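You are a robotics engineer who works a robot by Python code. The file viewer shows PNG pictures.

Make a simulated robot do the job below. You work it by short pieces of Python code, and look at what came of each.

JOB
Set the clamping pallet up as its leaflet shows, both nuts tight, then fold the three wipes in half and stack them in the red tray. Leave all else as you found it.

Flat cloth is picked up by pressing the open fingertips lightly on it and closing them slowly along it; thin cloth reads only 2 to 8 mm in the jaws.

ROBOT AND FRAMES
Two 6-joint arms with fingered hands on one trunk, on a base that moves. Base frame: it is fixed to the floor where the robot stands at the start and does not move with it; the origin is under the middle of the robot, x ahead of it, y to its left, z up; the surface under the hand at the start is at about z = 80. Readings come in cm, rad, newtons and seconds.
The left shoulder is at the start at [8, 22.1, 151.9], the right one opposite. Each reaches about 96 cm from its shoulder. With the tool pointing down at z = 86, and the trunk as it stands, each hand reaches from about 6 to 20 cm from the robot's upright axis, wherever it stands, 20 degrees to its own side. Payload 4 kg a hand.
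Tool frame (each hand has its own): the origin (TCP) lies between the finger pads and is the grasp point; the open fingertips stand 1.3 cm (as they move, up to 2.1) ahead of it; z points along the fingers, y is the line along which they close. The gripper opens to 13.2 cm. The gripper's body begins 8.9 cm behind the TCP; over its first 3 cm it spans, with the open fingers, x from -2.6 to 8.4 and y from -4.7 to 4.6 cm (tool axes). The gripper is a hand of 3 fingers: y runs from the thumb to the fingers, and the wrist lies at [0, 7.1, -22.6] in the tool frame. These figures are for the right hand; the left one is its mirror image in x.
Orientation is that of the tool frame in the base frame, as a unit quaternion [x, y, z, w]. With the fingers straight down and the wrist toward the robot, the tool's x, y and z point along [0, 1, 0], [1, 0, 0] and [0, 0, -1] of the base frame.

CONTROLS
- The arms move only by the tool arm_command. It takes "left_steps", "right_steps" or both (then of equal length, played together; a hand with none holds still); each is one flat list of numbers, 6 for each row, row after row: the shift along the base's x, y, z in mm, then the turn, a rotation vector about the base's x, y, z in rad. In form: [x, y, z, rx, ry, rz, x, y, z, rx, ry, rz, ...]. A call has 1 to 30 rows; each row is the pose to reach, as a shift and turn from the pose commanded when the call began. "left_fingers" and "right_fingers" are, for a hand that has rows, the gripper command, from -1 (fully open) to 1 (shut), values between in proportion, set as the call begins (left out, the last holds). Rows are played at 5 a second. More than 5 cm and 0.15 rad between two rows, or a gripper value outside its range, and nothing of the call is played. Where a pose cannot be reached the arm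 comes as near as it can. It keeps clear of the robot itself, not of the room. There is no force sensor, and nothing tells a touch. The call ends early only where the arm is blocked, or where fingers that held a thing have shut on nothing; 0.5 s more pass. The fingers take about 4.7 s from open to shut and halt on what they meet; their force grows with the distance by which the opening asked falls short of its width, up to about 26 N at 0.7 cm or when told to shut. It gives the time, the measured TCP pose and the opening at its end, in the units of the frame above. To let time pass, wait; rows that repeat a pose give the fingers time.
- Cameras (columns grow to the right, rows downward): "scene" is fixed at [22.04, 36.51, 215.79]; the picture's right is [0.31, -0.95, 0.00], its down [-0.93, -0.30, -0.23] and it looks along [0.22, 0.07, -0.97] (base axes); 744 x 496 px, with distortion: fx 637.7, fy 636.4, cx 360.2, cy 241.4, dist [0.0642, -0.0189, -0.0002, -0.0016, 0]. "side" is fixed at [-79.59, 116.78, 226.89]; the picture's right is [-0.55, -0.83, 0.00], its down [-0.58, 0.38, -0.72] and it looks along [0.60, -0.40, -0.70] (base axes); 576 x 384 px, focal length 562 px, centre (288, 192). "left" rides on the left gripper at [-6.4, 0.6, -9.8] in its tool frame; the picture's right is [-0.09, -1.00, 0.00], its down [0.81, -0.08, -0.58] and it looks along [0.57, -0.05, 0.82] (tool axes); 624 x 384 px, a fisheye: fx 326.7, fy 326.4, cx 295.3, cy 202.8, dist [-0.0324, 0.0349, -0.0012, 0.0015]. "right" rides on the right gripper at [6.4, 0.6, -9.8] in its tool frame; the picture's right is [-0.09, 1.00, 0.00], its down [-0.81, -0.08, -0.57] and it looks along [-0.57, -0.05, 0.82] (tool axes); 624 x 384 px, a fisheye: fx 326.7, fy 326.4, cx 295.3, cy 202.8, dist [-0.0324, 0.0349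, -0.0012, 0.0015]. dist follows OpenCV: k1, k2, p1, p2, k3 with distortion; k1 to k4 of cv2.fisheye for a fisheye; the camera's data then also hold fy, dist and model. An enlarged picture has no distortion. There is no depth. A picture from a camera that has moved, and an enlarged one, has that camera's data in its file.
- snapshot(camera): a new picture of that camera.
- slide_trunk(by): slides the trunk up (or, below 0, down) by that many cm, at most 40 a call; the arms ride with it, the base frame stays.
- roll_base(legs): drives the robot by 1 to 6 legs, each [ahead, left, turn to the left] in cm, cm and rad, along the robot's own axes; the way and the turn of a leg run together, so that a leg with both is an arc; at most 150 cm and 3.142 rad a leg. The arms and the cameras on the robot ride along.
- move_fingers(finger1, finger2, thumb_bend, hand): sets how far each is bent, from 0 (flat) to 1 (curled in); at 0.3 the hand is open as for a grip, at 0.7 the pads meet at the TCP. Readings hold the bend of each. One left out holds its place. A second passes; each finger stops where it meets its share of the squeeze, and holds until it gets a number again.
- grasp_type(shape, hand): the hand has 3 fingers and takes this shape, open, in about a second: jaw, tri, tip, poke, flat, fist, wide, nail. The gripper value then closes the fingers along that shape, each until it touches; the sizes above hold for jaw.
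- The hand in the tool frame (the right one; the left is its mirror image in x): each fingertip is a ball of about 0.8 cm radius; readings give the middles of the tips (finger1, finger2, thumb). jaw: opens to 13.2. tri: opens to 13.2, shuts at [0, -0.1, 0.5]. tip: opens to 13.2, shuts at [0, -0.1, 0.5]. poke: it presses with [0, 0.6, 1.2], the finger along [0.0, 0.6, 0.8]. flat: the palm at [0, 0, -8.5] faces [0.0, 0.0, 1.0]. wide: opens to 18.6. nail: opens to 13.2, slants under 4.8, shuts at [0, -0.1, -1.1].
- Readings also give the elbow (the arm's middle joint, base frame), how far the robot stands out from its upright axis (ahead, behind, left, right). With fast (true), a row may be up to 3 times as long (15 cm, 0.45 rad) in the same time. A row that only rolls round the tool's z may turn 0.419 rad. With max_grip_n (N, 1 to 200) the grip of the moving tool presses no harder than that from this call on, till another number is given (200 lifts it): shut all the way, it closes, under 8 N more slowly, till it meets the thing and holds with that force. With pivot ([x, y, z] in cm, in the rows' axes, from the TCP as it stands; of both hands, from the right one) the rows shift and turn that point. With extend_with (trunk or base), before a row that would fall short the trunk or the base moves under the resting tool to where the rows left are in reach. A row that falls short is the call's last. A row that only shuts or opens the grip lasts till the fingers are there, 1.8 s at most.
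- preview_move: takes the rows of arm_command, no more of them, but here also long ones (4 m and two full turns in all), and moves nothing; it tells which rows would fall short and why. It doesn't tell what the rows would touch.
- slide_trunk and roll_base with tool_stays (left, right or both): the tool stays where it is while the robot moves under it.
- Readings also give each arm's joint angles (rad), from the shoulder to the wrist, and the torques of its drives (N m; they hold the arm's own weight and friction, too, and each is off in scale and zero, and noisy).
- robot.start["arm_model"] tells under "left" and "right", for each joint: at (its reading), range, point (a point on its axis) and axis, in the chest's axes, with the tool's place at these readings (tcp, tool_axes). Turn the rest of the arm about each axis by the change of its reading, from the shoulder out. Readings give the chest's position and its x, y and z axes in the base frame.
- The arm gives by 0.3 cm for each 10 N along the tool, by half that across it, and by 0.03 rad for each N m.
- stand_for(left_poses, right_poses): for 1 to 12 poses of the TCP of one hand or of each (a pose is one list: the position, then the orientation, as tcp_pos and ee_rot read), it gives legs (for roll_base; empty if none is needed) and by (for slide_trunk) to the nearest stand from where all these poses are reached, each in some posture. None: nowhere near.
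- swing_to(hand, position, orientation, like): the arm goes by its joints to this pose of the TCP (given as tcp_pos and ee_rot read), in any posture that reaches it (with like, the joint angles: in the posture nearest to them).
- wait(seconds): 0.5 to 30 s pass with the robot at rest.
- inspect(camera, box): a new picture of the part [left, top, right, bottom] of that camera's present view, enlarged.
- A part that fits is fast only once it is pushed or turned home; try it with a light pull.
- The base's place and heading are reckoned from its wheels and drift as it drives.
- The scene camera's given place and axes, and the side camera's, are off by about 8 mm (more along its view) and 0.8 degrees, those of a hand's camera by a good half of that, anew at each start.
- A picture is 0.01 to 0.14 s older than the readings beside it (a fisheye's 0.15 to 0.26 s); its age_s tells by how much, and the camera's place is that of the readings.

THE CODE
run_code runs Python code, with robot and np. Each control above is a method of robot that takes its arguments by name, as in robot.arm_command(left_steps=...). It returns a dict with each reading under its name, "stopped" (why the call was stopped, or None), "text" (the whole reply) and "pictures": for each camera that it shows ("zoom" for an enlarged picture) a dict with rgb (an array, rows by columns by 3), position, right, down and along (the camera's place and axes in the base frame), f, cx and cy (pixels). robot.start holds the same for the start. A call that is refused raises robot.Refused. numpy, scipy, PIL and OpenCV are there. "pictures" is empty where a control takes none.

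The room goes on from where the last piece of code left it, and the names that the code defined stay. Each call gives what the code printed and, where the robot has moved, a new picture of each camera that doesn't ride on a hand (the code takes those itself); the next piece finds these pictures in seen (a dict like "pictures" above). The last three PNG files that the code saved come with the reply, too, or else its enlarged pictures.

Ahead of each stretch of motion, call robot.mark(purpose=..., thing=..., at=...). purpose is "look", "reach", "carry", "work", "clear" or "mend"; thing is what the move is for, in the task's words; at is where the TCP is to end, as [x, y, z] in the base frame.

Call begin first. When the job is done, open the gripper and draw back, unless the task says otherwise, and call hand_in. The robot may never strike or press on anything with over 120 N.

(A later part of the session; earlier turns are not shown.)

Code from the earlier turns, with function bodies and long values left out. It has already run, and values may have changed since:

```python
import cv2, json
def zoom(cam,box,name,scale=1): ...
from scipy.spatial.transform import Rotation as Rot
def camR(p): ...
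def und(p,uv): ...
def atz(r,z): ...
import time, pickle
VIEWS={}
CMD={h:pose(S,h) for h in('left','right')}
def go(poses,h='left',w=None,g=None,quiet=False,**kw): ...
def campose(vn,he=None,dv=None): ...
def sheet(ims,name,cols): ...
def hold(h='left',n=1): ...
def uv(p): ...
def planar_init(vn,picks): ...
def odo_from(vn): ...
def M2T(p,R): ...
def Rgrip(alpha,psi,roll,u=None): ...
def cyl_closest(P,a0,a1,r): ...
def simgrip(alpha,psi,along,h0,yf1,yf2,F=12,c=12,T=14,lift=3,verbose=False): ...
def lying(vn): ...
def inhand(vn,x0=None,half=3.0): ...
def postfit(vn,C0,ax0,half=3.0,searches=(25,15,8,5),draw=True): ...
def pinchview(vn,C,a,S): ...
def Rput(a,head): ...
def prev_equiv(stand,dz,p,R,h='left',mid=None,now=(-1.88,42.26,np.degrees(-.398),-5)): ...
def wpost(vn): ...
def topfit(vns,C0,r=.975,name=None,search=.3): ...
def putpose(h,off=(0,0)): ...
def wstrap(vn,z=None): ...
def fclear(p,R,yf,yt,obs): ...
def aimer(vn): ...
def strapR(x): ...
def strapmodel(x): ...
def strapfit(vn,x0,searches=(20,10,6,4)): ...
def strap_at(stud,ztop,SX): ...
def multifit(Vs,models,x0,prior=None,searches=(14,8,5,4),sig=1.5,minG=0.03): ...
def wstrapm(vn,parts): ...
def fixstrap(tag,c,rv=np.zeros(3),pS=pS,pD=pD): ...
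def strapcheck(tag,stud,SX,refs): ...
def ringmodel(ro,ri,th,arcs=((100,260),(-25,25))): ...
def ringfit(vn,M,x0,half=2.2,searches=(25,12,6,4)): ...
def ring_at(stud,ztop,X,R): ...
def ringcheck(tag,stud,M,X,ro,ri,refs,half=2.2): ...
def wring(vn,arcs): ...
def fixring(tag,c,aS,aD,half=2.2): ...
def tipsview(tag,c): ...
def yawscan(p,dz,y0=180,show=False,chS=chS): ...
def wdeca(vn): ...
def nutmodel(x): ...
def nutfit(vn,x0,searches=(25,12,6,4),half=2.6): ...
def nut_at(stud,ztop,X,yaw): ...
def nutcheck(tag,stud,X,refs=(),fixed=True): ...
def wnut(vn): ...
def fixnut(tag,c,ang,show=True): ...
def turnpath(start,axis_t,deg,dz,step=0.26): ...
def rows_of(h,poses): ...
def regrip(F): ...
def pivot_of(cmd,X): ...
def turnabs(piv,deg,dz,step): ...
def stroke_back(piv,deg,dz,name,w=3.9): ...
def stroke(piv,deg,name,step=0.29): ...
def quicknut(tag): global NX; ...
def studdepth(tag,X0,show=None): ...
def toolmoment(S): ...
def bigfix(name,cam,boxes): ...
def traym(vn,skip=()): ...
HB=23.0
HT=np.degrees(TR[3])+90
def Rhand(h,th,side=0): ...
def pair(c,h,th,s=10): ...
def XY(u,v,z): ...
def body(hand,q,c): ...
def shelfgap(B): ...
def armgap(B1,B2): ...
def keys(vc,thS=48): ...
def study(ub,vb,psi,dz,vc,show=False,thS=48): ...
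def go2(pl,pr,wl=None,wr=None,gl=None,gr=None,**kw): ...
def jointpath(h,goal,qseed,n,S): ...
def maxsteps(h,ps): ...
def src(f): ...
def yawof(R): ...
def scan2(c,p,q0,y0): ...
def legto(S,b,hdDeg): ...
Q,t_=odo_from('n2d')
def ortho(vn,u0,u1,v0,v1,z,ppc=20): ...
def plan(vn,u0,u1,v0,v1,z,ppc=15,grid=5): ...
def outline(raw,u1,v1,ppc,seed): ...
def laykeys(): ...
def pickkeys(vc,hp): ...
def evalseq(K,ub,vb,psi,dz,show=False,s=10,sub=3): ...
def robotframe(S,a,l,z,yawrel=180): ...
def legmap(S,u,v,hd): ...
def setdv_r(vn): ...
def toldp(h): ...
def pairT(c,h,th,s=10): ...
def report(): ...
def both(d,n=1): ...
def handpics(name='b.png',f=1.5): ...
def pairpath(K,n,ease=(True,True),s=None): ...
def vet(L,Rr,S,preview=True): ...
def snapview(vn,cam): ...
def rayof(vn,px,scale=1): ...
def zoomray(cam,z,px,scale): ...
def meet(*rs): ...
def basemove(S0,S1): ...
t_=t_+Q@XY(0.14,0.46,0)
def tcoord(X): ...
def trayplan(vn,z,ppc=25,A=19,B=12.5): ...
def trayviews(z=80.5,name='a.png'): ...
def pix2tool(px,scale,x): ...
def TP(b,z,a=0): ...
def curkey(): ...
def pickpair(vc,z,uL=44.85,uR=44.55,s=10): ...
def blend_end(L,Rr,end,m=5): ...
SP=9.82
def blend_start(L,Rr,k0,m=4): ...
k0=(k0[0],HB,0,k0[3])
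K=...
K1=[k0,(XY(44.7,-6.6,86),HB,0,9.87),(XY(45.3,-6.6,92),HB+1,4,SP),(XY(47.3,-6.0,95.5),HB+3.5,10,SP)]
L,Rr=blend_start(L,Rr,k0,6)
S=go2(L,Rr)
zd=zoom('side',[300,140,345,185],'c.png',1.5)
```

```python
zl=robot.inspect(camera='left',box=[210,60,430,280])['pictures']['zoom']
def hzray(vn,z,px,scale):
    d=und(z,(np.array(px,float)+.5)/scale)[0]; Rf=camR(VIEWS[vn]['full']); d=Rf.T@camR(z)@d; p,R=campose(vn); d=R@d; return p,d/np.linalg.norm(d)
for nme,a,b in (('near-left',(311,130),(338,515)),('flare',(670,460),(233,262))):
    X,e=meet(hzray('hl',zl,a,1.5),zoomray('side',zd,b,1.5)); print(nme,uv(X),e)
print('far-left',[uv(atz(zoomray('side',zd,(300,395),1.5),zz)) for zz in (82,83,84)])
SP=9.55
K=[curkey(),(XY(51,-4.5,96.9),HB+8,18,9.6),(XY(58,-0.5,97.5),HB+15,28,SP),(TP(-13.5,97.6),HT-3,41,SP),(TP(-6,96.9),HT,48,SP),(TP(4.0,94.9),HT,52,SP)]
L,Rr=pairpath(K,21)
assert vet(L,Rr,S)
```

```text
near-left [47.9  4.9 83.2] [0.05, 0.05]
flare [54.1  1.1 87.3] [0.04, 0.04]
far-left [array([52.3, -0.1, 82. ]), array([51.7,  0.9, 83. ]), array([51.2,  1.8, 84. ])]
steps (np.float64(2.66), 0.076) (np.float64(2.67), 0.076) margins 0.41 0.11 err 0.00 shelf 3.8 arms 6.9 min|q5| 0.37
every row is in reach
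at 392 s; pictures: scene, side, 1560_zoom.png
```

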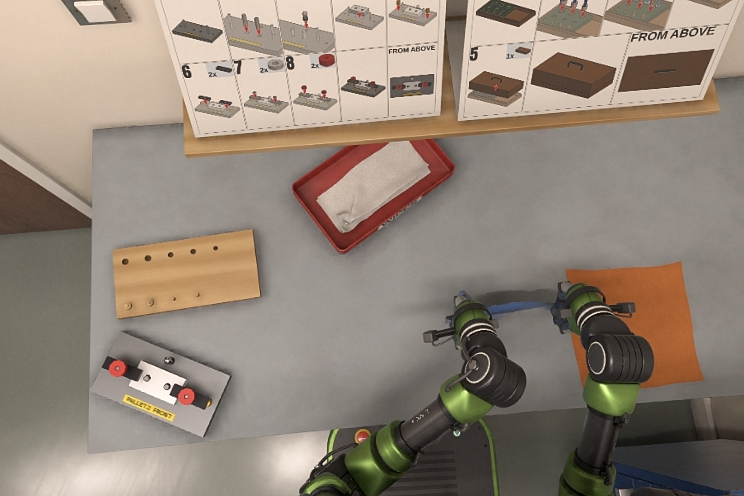

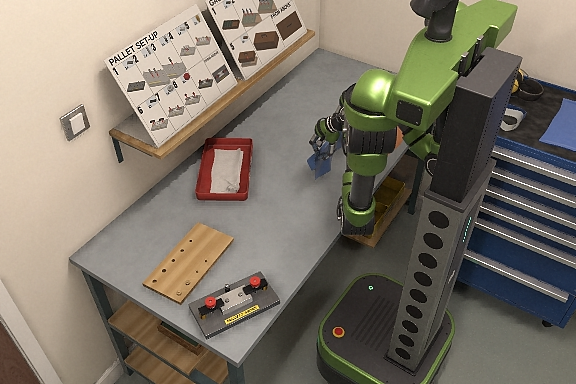

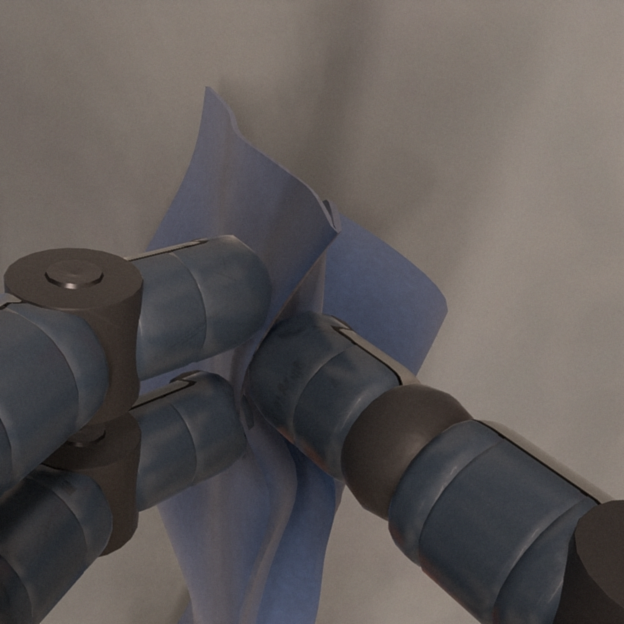

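```python
K=[curkey(),(XY(51,-4.5,96.9),HB+8,14,9.6),(XY(56,-1.5,97.5),HB+14,18,SP)]
L,Rr=pairpath(K,7)
assert vet(L,Rr,S)
robot.mark(purpose='carry',thing='folded blue wipe to the red tray',at=[float(x) for x in L[-1][0]])
S=go2(L,Rr); report()
time.sleep(1.5); snapview('hl','left'); snapview('hr','right')
sheet([cv2.resize(VIEWS[v]['full']['rgb'],None,fx=1.5,fy=1.5,interpolation=cv2.INTER_CUBIC) for v in ('hl','hr')],'b.png',1)
zs=zoom('scene',[390,200,590,350],'a.png',1.5); zd=zoom('side',[255,105,345,195],'c.png',1.5)
```

```text
steps (np.float64(1.63), 0.047) (np.float64(2.27), 0.047) margins 0.40 0.10 err 0.00 shelf 17.9 arms 7.5 min|q5| 1.21
every row is in reach
t 394.3 left stop None pos [45.72 29.73 97.43] dp [-0.024  0.068 -0.06 ] dR [-0.005  0.001 -0.009] w 0.0 chestz 138.0
   q [-0.836, 0.058, 0.0, 2.107, -0.857, -1.552, -2.306] tq [1.63, 14.88, -1.31, 7.37, -0.44, 0.32, -0.08] tips [[-1.11, 0.26, 0.49], [1.22, 0.39, 0.56], [-0.02, -1.09, 0.43]]
t 394.3 right stop None pos [57.47 14.71 97.37] dp [-0.006  0.12  -0.12 ] dR [-0.002  0.003 -0.002] w 0.0 chestz 138.0
   q [0.045, -0.113, 0.0, 2.292, 0.29, -1.208, 2.862] tq [0.21, 7.44, 0.21, 6.04, 0.3, 0.97, -0.1] tips [[1.2, 0.34, 0.56], [-1.21, 0.35, 0.48], [-0.03, -0.59, 0.26]]
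   left map [53.6  7.8 97.4] z 97.41 cam-dp [-0.11  -0.017 -0.077] tq [1.63, 14.88, -1.31, 7.37, -0.44, 0.32, -0.08] w 0.0 [[-1.11, 0.26, 0.49], [1.22, 0.39, 0.56], [-0.02, -1.09, 0.43]]
   right map [ 58.3 -10.6  97.3] z 97.32 cam-dp [-0.015  0.127 -0.165] tq [0.21, 7.44, 0.21, 6.04, 0.3, 0.97, -0.1] w 0.0 [[1.2, 0.34, 0.56], [-1.21, 0.35, 0.48], [-0.03, -0.59, 0.26]]
at 395 s; pictures: scene, side, b.png, a.png, c.png
```

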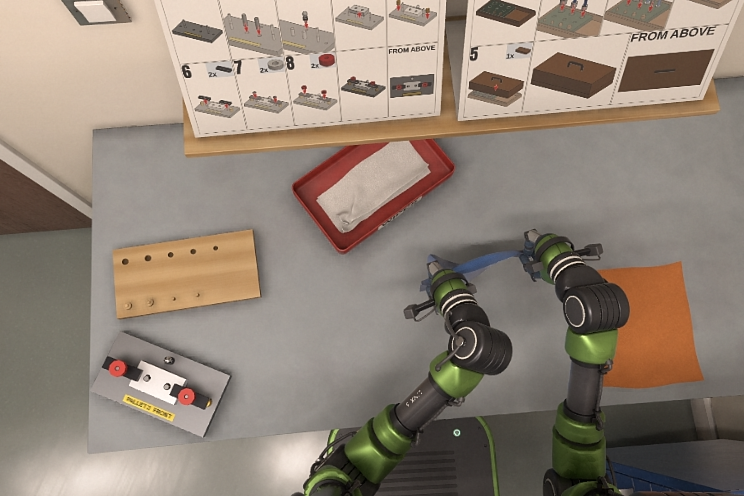

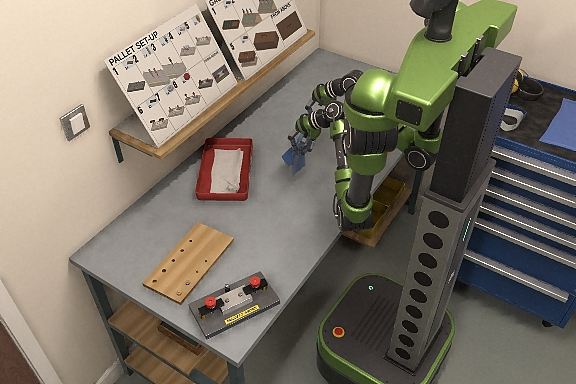

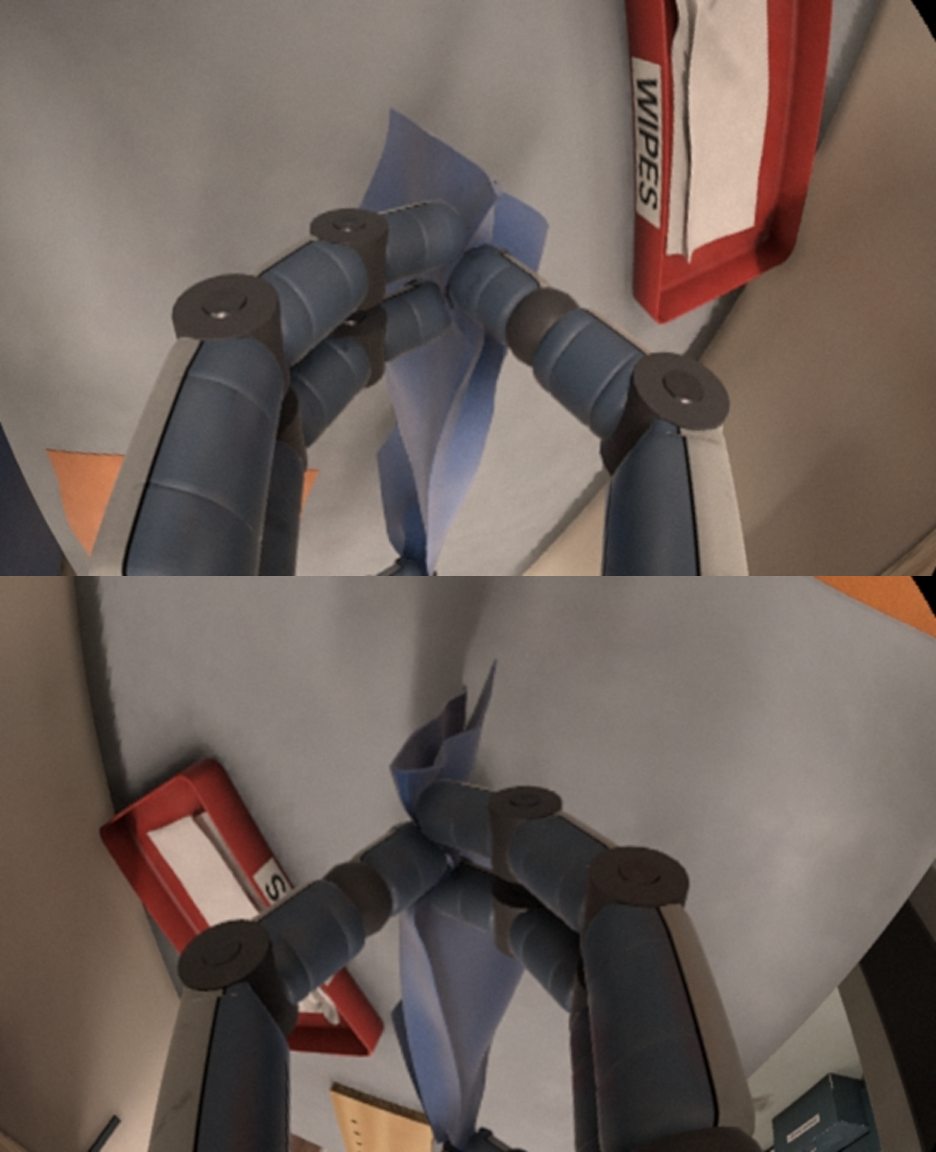

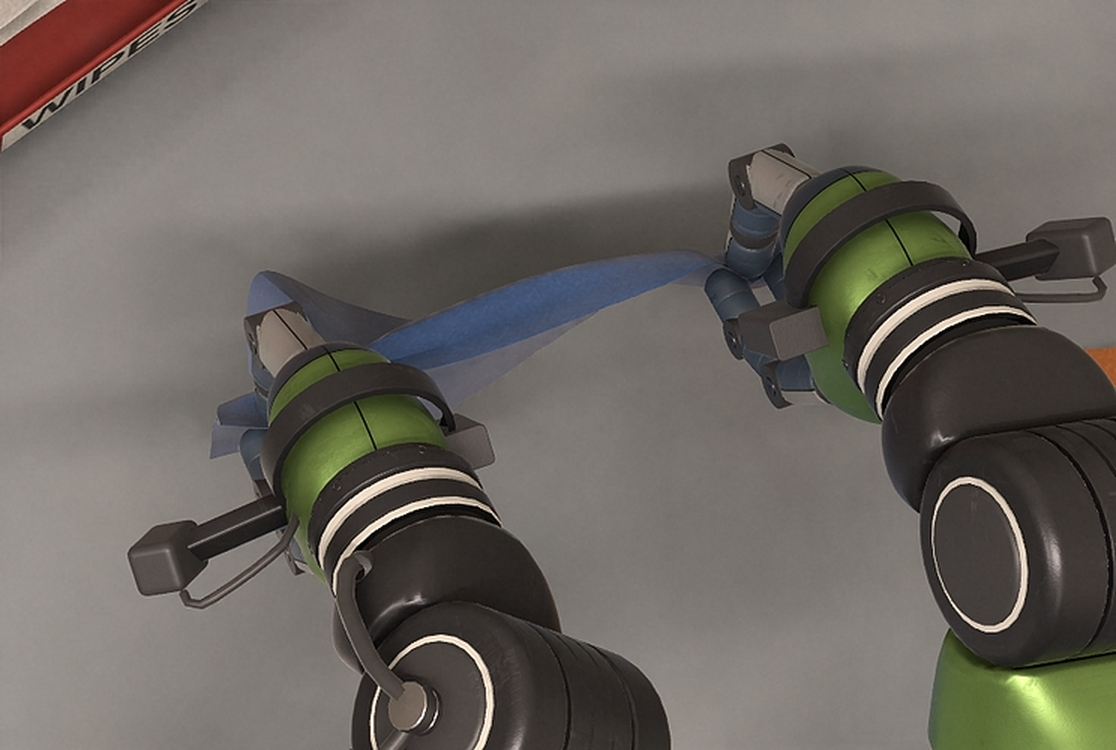

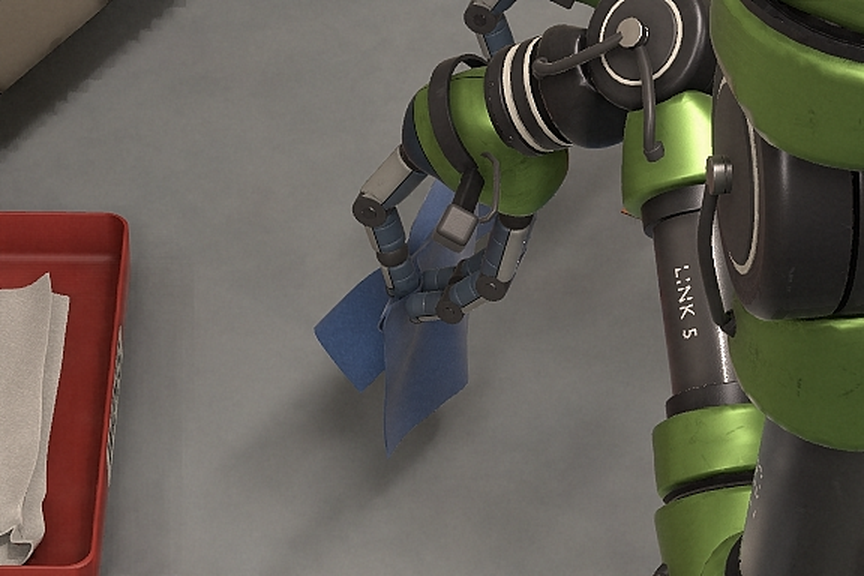

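```python
Rz=lambda d:Rot.from_rotvec([0,0,np.radians(d)]).as_matrix()
p0,R0=CMD['left']; L=[(p0,R0@Rz(d)) for d in (6,15,24,32)]; Rr=hold('right',4)
assert vet(L,Rr,S)
robot.mark(purpose='mend',thing='blue wipe: let the flute in its far half drop out',at=[float(x) for x in p0])
S=go(L); report()
def look(sb,db):
    global zs,zd
    time.sleep(1.5); snapview('hl','left'); snapview('hr','right')
    sheet([cv2.resize(VIEWS[v]['full']['rgb'],None,fx=1.5,fy=1.5,interpolation=cv2.INTER_CUBIC) for v in ('hl','hr')],'b.png',1)
    zs=zoom('scene',sb,'a.png',1.5); zd=zoom('side',db,'c.png',1.5)
look([390,200,590,350],[255,105,345,195])
```

```text
steps (np.float64(0.0), 0.157) (np.float64(0.0), 0.0) margins 0.16 0.14 err 0.00 shelf 17.9 arms 8.2 min|q5| 1.21
every row is in reach
t 396.5 stop None pos [45.76 29.72 97.43] dp [ 0.016  0.058 -0.06 ] dR [-0.003 -0.004 -0.005] w 0.0 chestz 138.0
   q [-0.761, -0.007, 0.0, 2.192, -0.51, -1.332, -2.834] tq [1.81, 12.13, -1.31, 7.18, -0.33, 0.38, -0.05] tips [[-1.11, 0.26, 0.49], [1.27, 0.27, 0.52], [-0.02, -1.03, 0.35]]
   left map [53.6  7.8 97.4] z 97.40 cam-dp [-0.078 -0.018 -0.088] tq [1.81, 12.13, -1.31, 7.18, -0.33, 0.38, -0.05] w 0.0 [[-1.11, 0.26, 0.49], [1.27, 0.27, 0.52], [-0.02, -1.03, 0.35]]
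   right map [ 58.4 -10.6  97.3] z 97.34 cam-dp [-0.008  0.133 -0.153] tq [0.23, 6.36, -0.37, 6.2, 0.03, 0.78, -0.12] w 0.0 [[1.2, 0.34, 0.56], [-1.21, 0.35, 0.48], [-0.03, -0.59, 0.26]]
at 398 s; pictures: scene, side, b.png, a.png, c.png
```

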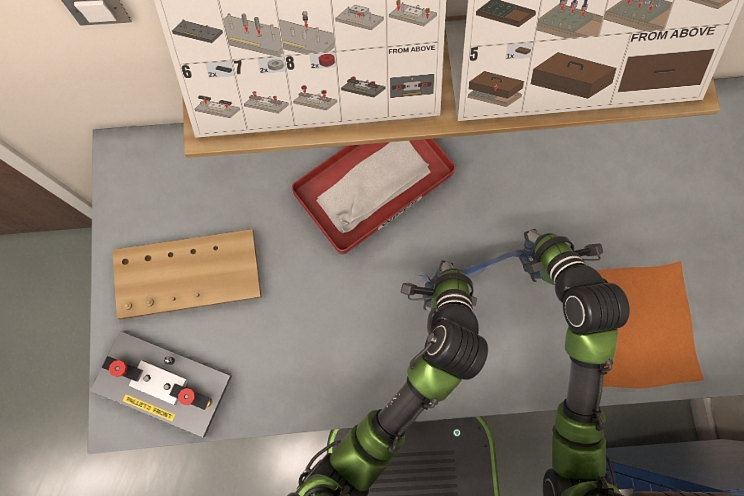

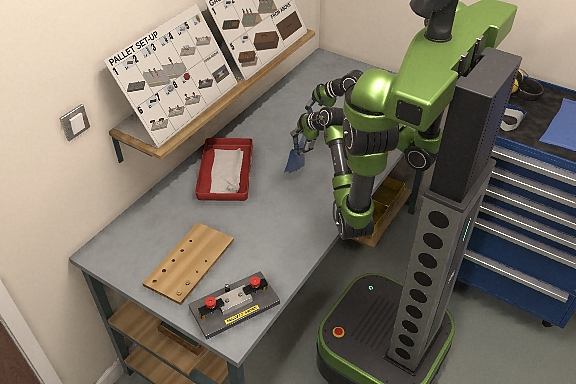

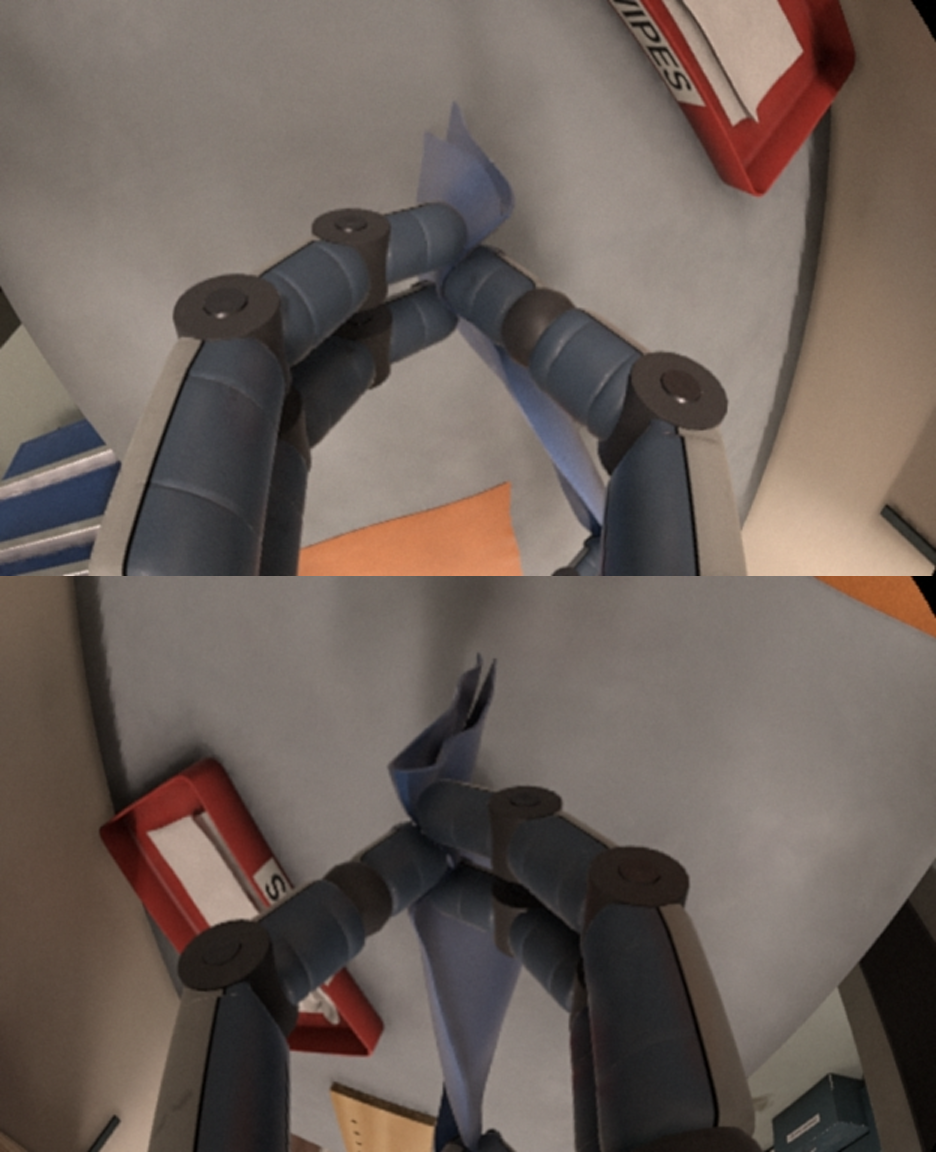

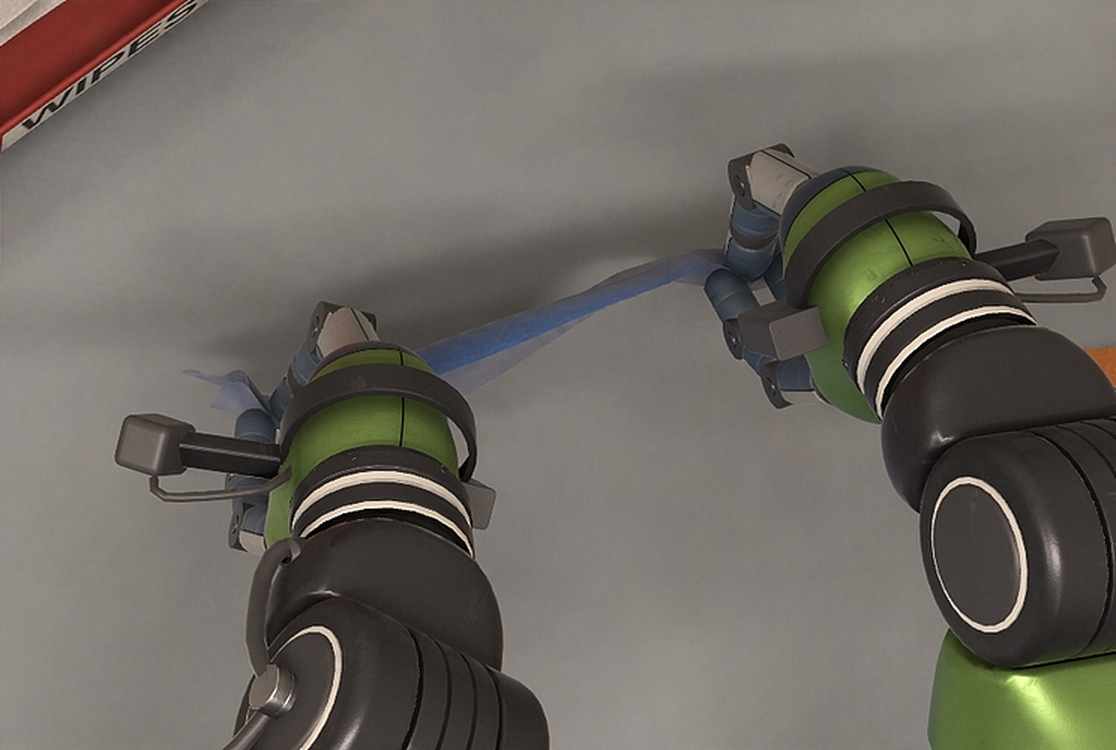

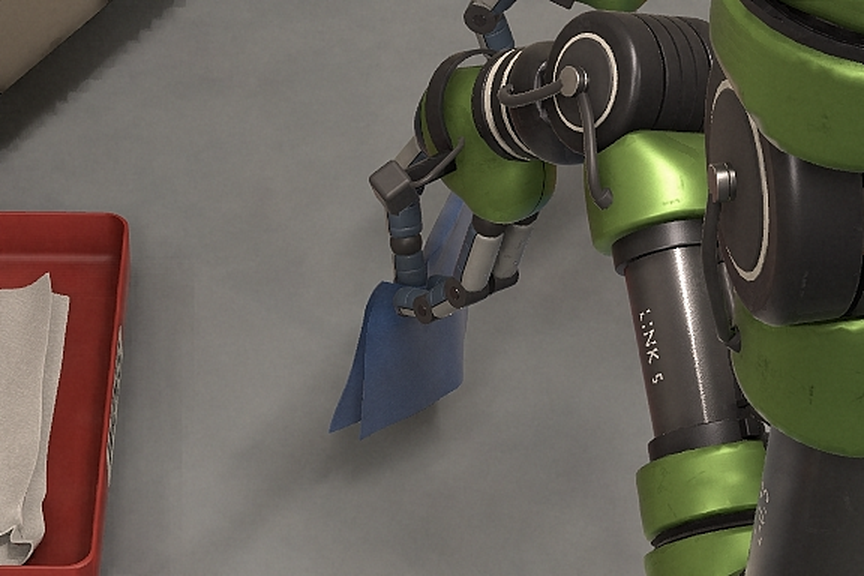

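```python
def curkey():
    pl_,pr_=[Q.T@(CMD[h][0]-t_) for h in ('left','right')]; d=pl_-pr_; R=Q.T@CMD['left'][1]
    return ((pl_+pr_)/2,np.degrees(np.arctan2(d[1],d[0]))-90,np.degrees(np.arccos(np.clip(-R[2,2],-1,1))),np.linalg.norm(d)/2)
def rolled(ps,r0,r1):
    n=len(ps); return [(p,R@Rz(r0+(r1-r0)*(i+1)/n)) for i,(p,R) in enumerate(ps)]
K=[curkey(),(TP(-22,97.7,-1.2),HT-9,31,SP),(TP(-13.5,97.7),HT-3,41,SP),(TP(-6,97.0),HT,48,SP),(TP(5.0,94.9),HT,52,SP)]
L,Rr=pairpath(K,18); L=rolled(L,32,17)
assert vet(L,Rr,S)
robot.mark(purpose='carry',thing='folded blue wipe into the red tray',at=[float(x) for x in L[-1][0]])
S=go2(L,Rr); report()
look([285,135,375,205],[180,140,250,205])
```

```text
steps (np.float64(2.48), 0.072) (np.float64(2.48), 0.064) margins 0.19 0.15 err 0.00 shelf 3.6 arms 9.4 min|q5| 0.37
every row is in reach
t 401.7 left stop None pos [62.28 58.88 94.79] dp [ 0.015  0.175 -0.1  ] dR [-0.     0.004 -0.012] w 0.0 chestz 138.0
   q [-0.284, 0.215, 0.0, 1.508, -1.403, -0.684, -2.03] tq [2.65, 19.91, -1.33, 8.21, -0.67, -0.1, -0.15] tips [[-1.11, 0.26, 0.49], [1.27, 0.27, 0.52], [-0.02, -1.03, 0.35]]
t 401.7 right stop None pos [78.   48.13 94.71] dp [-0.04   0.194 -0.18 ] dR [-0.008  0.    -0.003] w 0.0 chestz 138.0
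   q [-0.236, 0.569, 0.0, 0.963, 1.758, -0.356, 1.377] tq [1.52, 20.29, 0.66, 7.09, 0.36, 0.29, -0.21] tips [[1.2, 0.34, 0.56], [-1.21, 0.35, 0.48], [0.0, -0.53, 0.25]]
   left map [80.6 27.7 94.8] z 94.78 cam-dp [-0.044  0.085 -0.109] tq [2.65, 19.91, -1.33, 8.21, -0.67, -0.1, -0.15] w 0.0 [[-1.11, 0.26, 0.49], [1.27, 0.27, 0.52], [-0.02, -1.03, 0.35]]
   right map [90.7 11.6 94.7] z 94.67 cam-dp [-0.042  0.201 -0.216] tq [1.52, 20.29, 0.66, 7.09, 0.36, 0.29, -0.21] w 0.0 [[1.2, 0.34, 0.56], [-1.21, 0.35, 0.48], [0.0, -0.53, 0.25]]
at 402 s; pictures: scene, side, b.png, a.png, c.png
```

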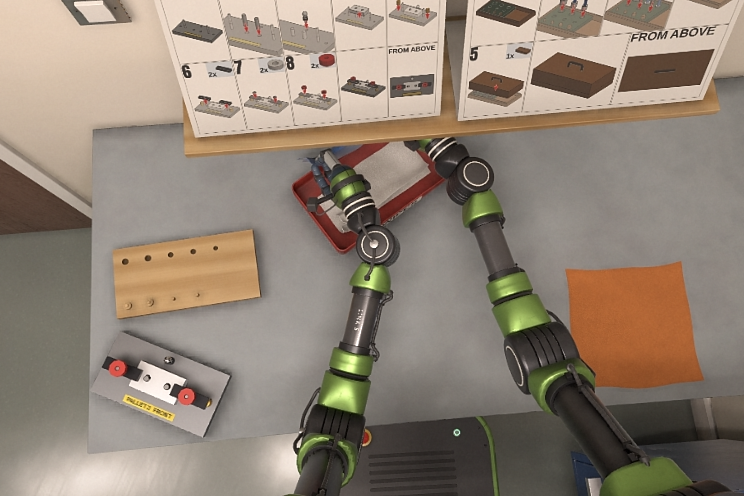

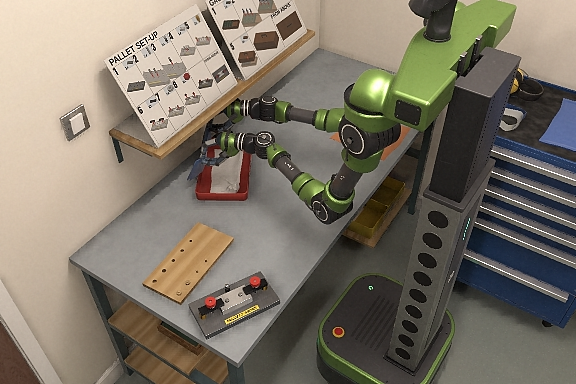

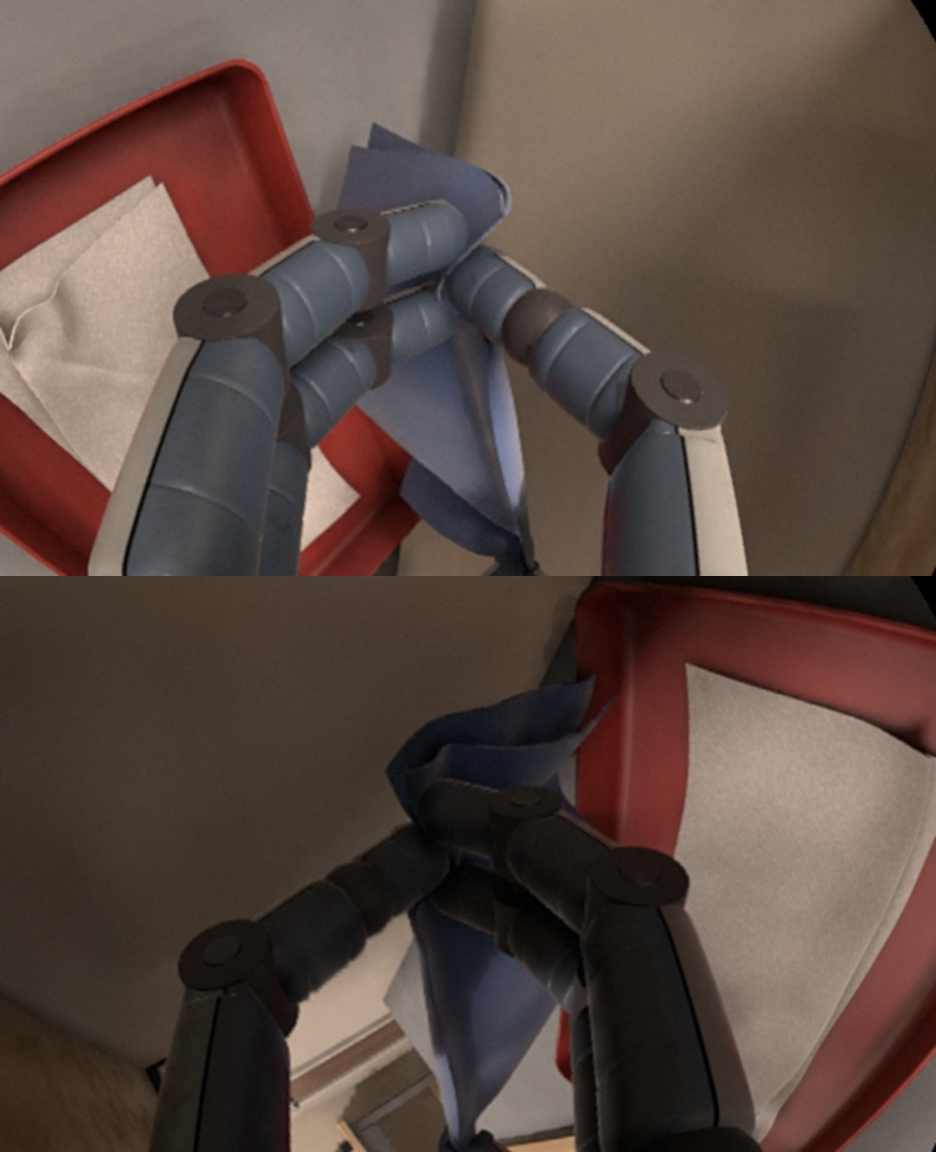

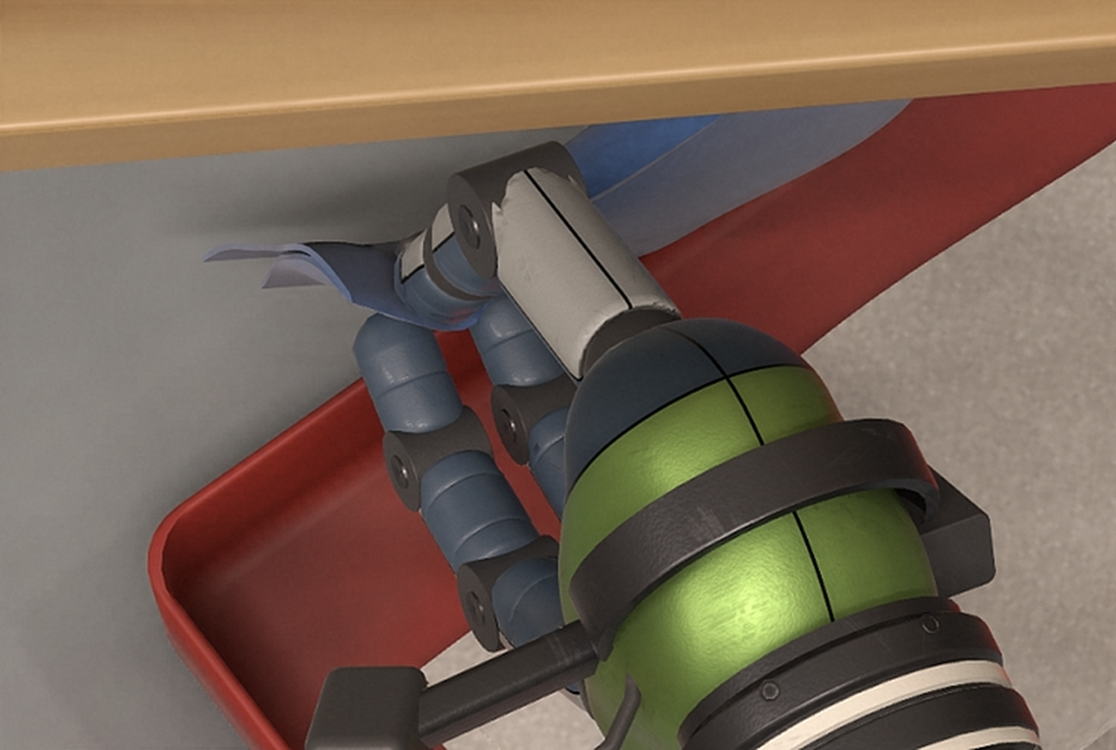

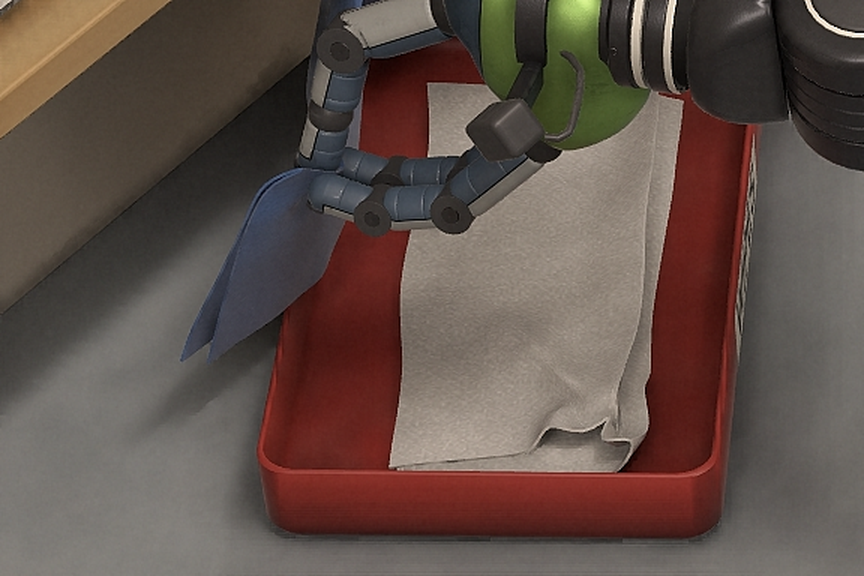

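```python
for nme,a,b,c_ in (('near-left',(351,147),(262,288),(209,361)),('far-left',(373,123),(204,261),(181,361))):
    X,e=meet(rayof('hl',a,1.5),zoomray('scene',zs,b,1.5),zoomray('side',zd,c_,1.5)); print(nme,tcoord(X),e)
X,e=meet(rayof('hl',(400,493),1.5),rayof('hr',(614,698-576),1.5)); print('near-right',tcoord(X),e)
o,d=rayof('hr',(596,675-576),1.5); print('far-right',[tcoord(atz((o,d),zz)) for zz in (82.5,83.5,84.5)])
for px in ((650,252),(850,148)):
    o,d=zoomray('scene',zs,px,1.5); print('near edge',[tcoord(atz((o,d),zz)) for zz in (82,83,84)])
o,d=zoomray('side',zd,(322,277),1.5); print('near edge side',[tcoord(atz((o,d),zz)) for zz in (82,83,84)])
```

```text
near-left [10.56 11.39 85.  ] [0.07, 0.06, 0.05]
far-left [11.3  12.35 85.69] [0.03, 0.03, 0.04]
near-right [-11.16   7.04  84.19] [0.26, 0.26]
far-right [array([-11.53,   9.4 ,  82.5 ]), array([-11.77,   8.7 ,  83.5 ]), array([-12.01,   8.01,  84.5 ])]
near edge [array([ 3.2 ,  8.29, 82.  ]), array([ 3.4 ,  7.97, 83.  ]), array([ 3.61,  7.64, 84.  ])]
near edge [array([-1.54,  7.66, 82.  ]), array([-1.3 ,  7.33, 83.  ]), array([-1.06,  7.01, 84.  ])]
near edge side [array([ 1.94,  8.2 , 82.  ]), array([ 3.04,  7.95, 83.  ]), array([ 4.14,  7.69, 84.  ])]
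at 402 s; pictures: none, as the robot has not moved
```

```python
K=[curkey()]+[(TP(b,z),HT,th,s_) for b,z,th,s_ in ((4.5,93.6,47,SP),(4.0,92.5,44,SP),(2.4,90.9,40,SP),(0.1,88.9,33,SP),(-2.3,86.8,24,9.6),(-4.2,84.9,15,9.65),(-5.1,84.0,10,9.65))]
L,Rr=pairpath(K,16); n=len(L)
L=[(p,R@Rz(r)) for (p,R),r in zip(L,np.interp(np.arange(1,n+1),[0,4,9,16],[17,11,8,0]))]
assert vet(L,Rr,S)
robot.mark(purpose='carry',thing='folded blue wipe: lay it on the white one in the tray',at=[float(x) for x in L[-1][0]])
S=go2(L,Rr); report()
handpics(); trayviews(81.0,'a.png'); zoom('side',[180,130,270,205],'c.png',1.8)
```

```text
steps (np.float64(1.52), 0.059) (np.float64(1.52), 0.054) margins 0.81 0.39 err 0.00 shelf 2.7 arms 7.6 min|q5| 0.35
every row is in reach
t 405.7 left stop None pos [56.51 50.41 83.92] dp [ 0.022 -0.01  -0.07 ] dR [-0.004 -0.005 -0.009] w 0.0 chestz 138.0
   q [-0.3, 0.276, 0.0, 1.468, -0.688, -1.187, -2.182] tq [3.76, 18.8, -1.35, 7.17, -0.82, -0.38, -0.35] tips [[-1.11, 0.26, 0.49], [1.27, 0.27, 0.52], [-0.02, -1.03, 0.35]]
t 405.7 right stop None pos [72.29 39.66 83.86] dp [-0.138  0.122 -0.13 ] dR [-0.007 -0.002 -0.004] w 0.0 chestz 138.0
   q [-0.243, 0.6, 0.0, 0.962, 0.379, -0.756, 2.63] tq [3.54, 20.94, -0.22, 7.55, -0.89, 1.05, -0.36] tips [[1.22, 0.43, 0.39], [-1.21, 0.35, 0.48], [-0.02, -0.63, 0.32]]
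   left map [71.8 22.3 83.9] z 83.91 cam-dp [-0.064 -0.101 -0.083] tq [3.76, 18.8, -1.35, 7.17, -0.82, -0.38, -0.35] w 0.0 [[-1.11, 0.26, 0.49], [1.27, 0.27, 0.52], [-0.02, -1.03, 0.35]]
   right map [82.   6.1 83.8] z 83.79 cam-dp [-0.107  0.11  -0.196] tq [3.54, 20.94, -0.22, 7.55, -0.89, 1.05, -0.36] w 0.0 [[1.22, 0.43, 0.39], [-1.21, 0.35, 0.48], [-0.02, -0.63, 0.32]]
at 406 s; pictures: scene, side, b.png, a.png, c.png
```

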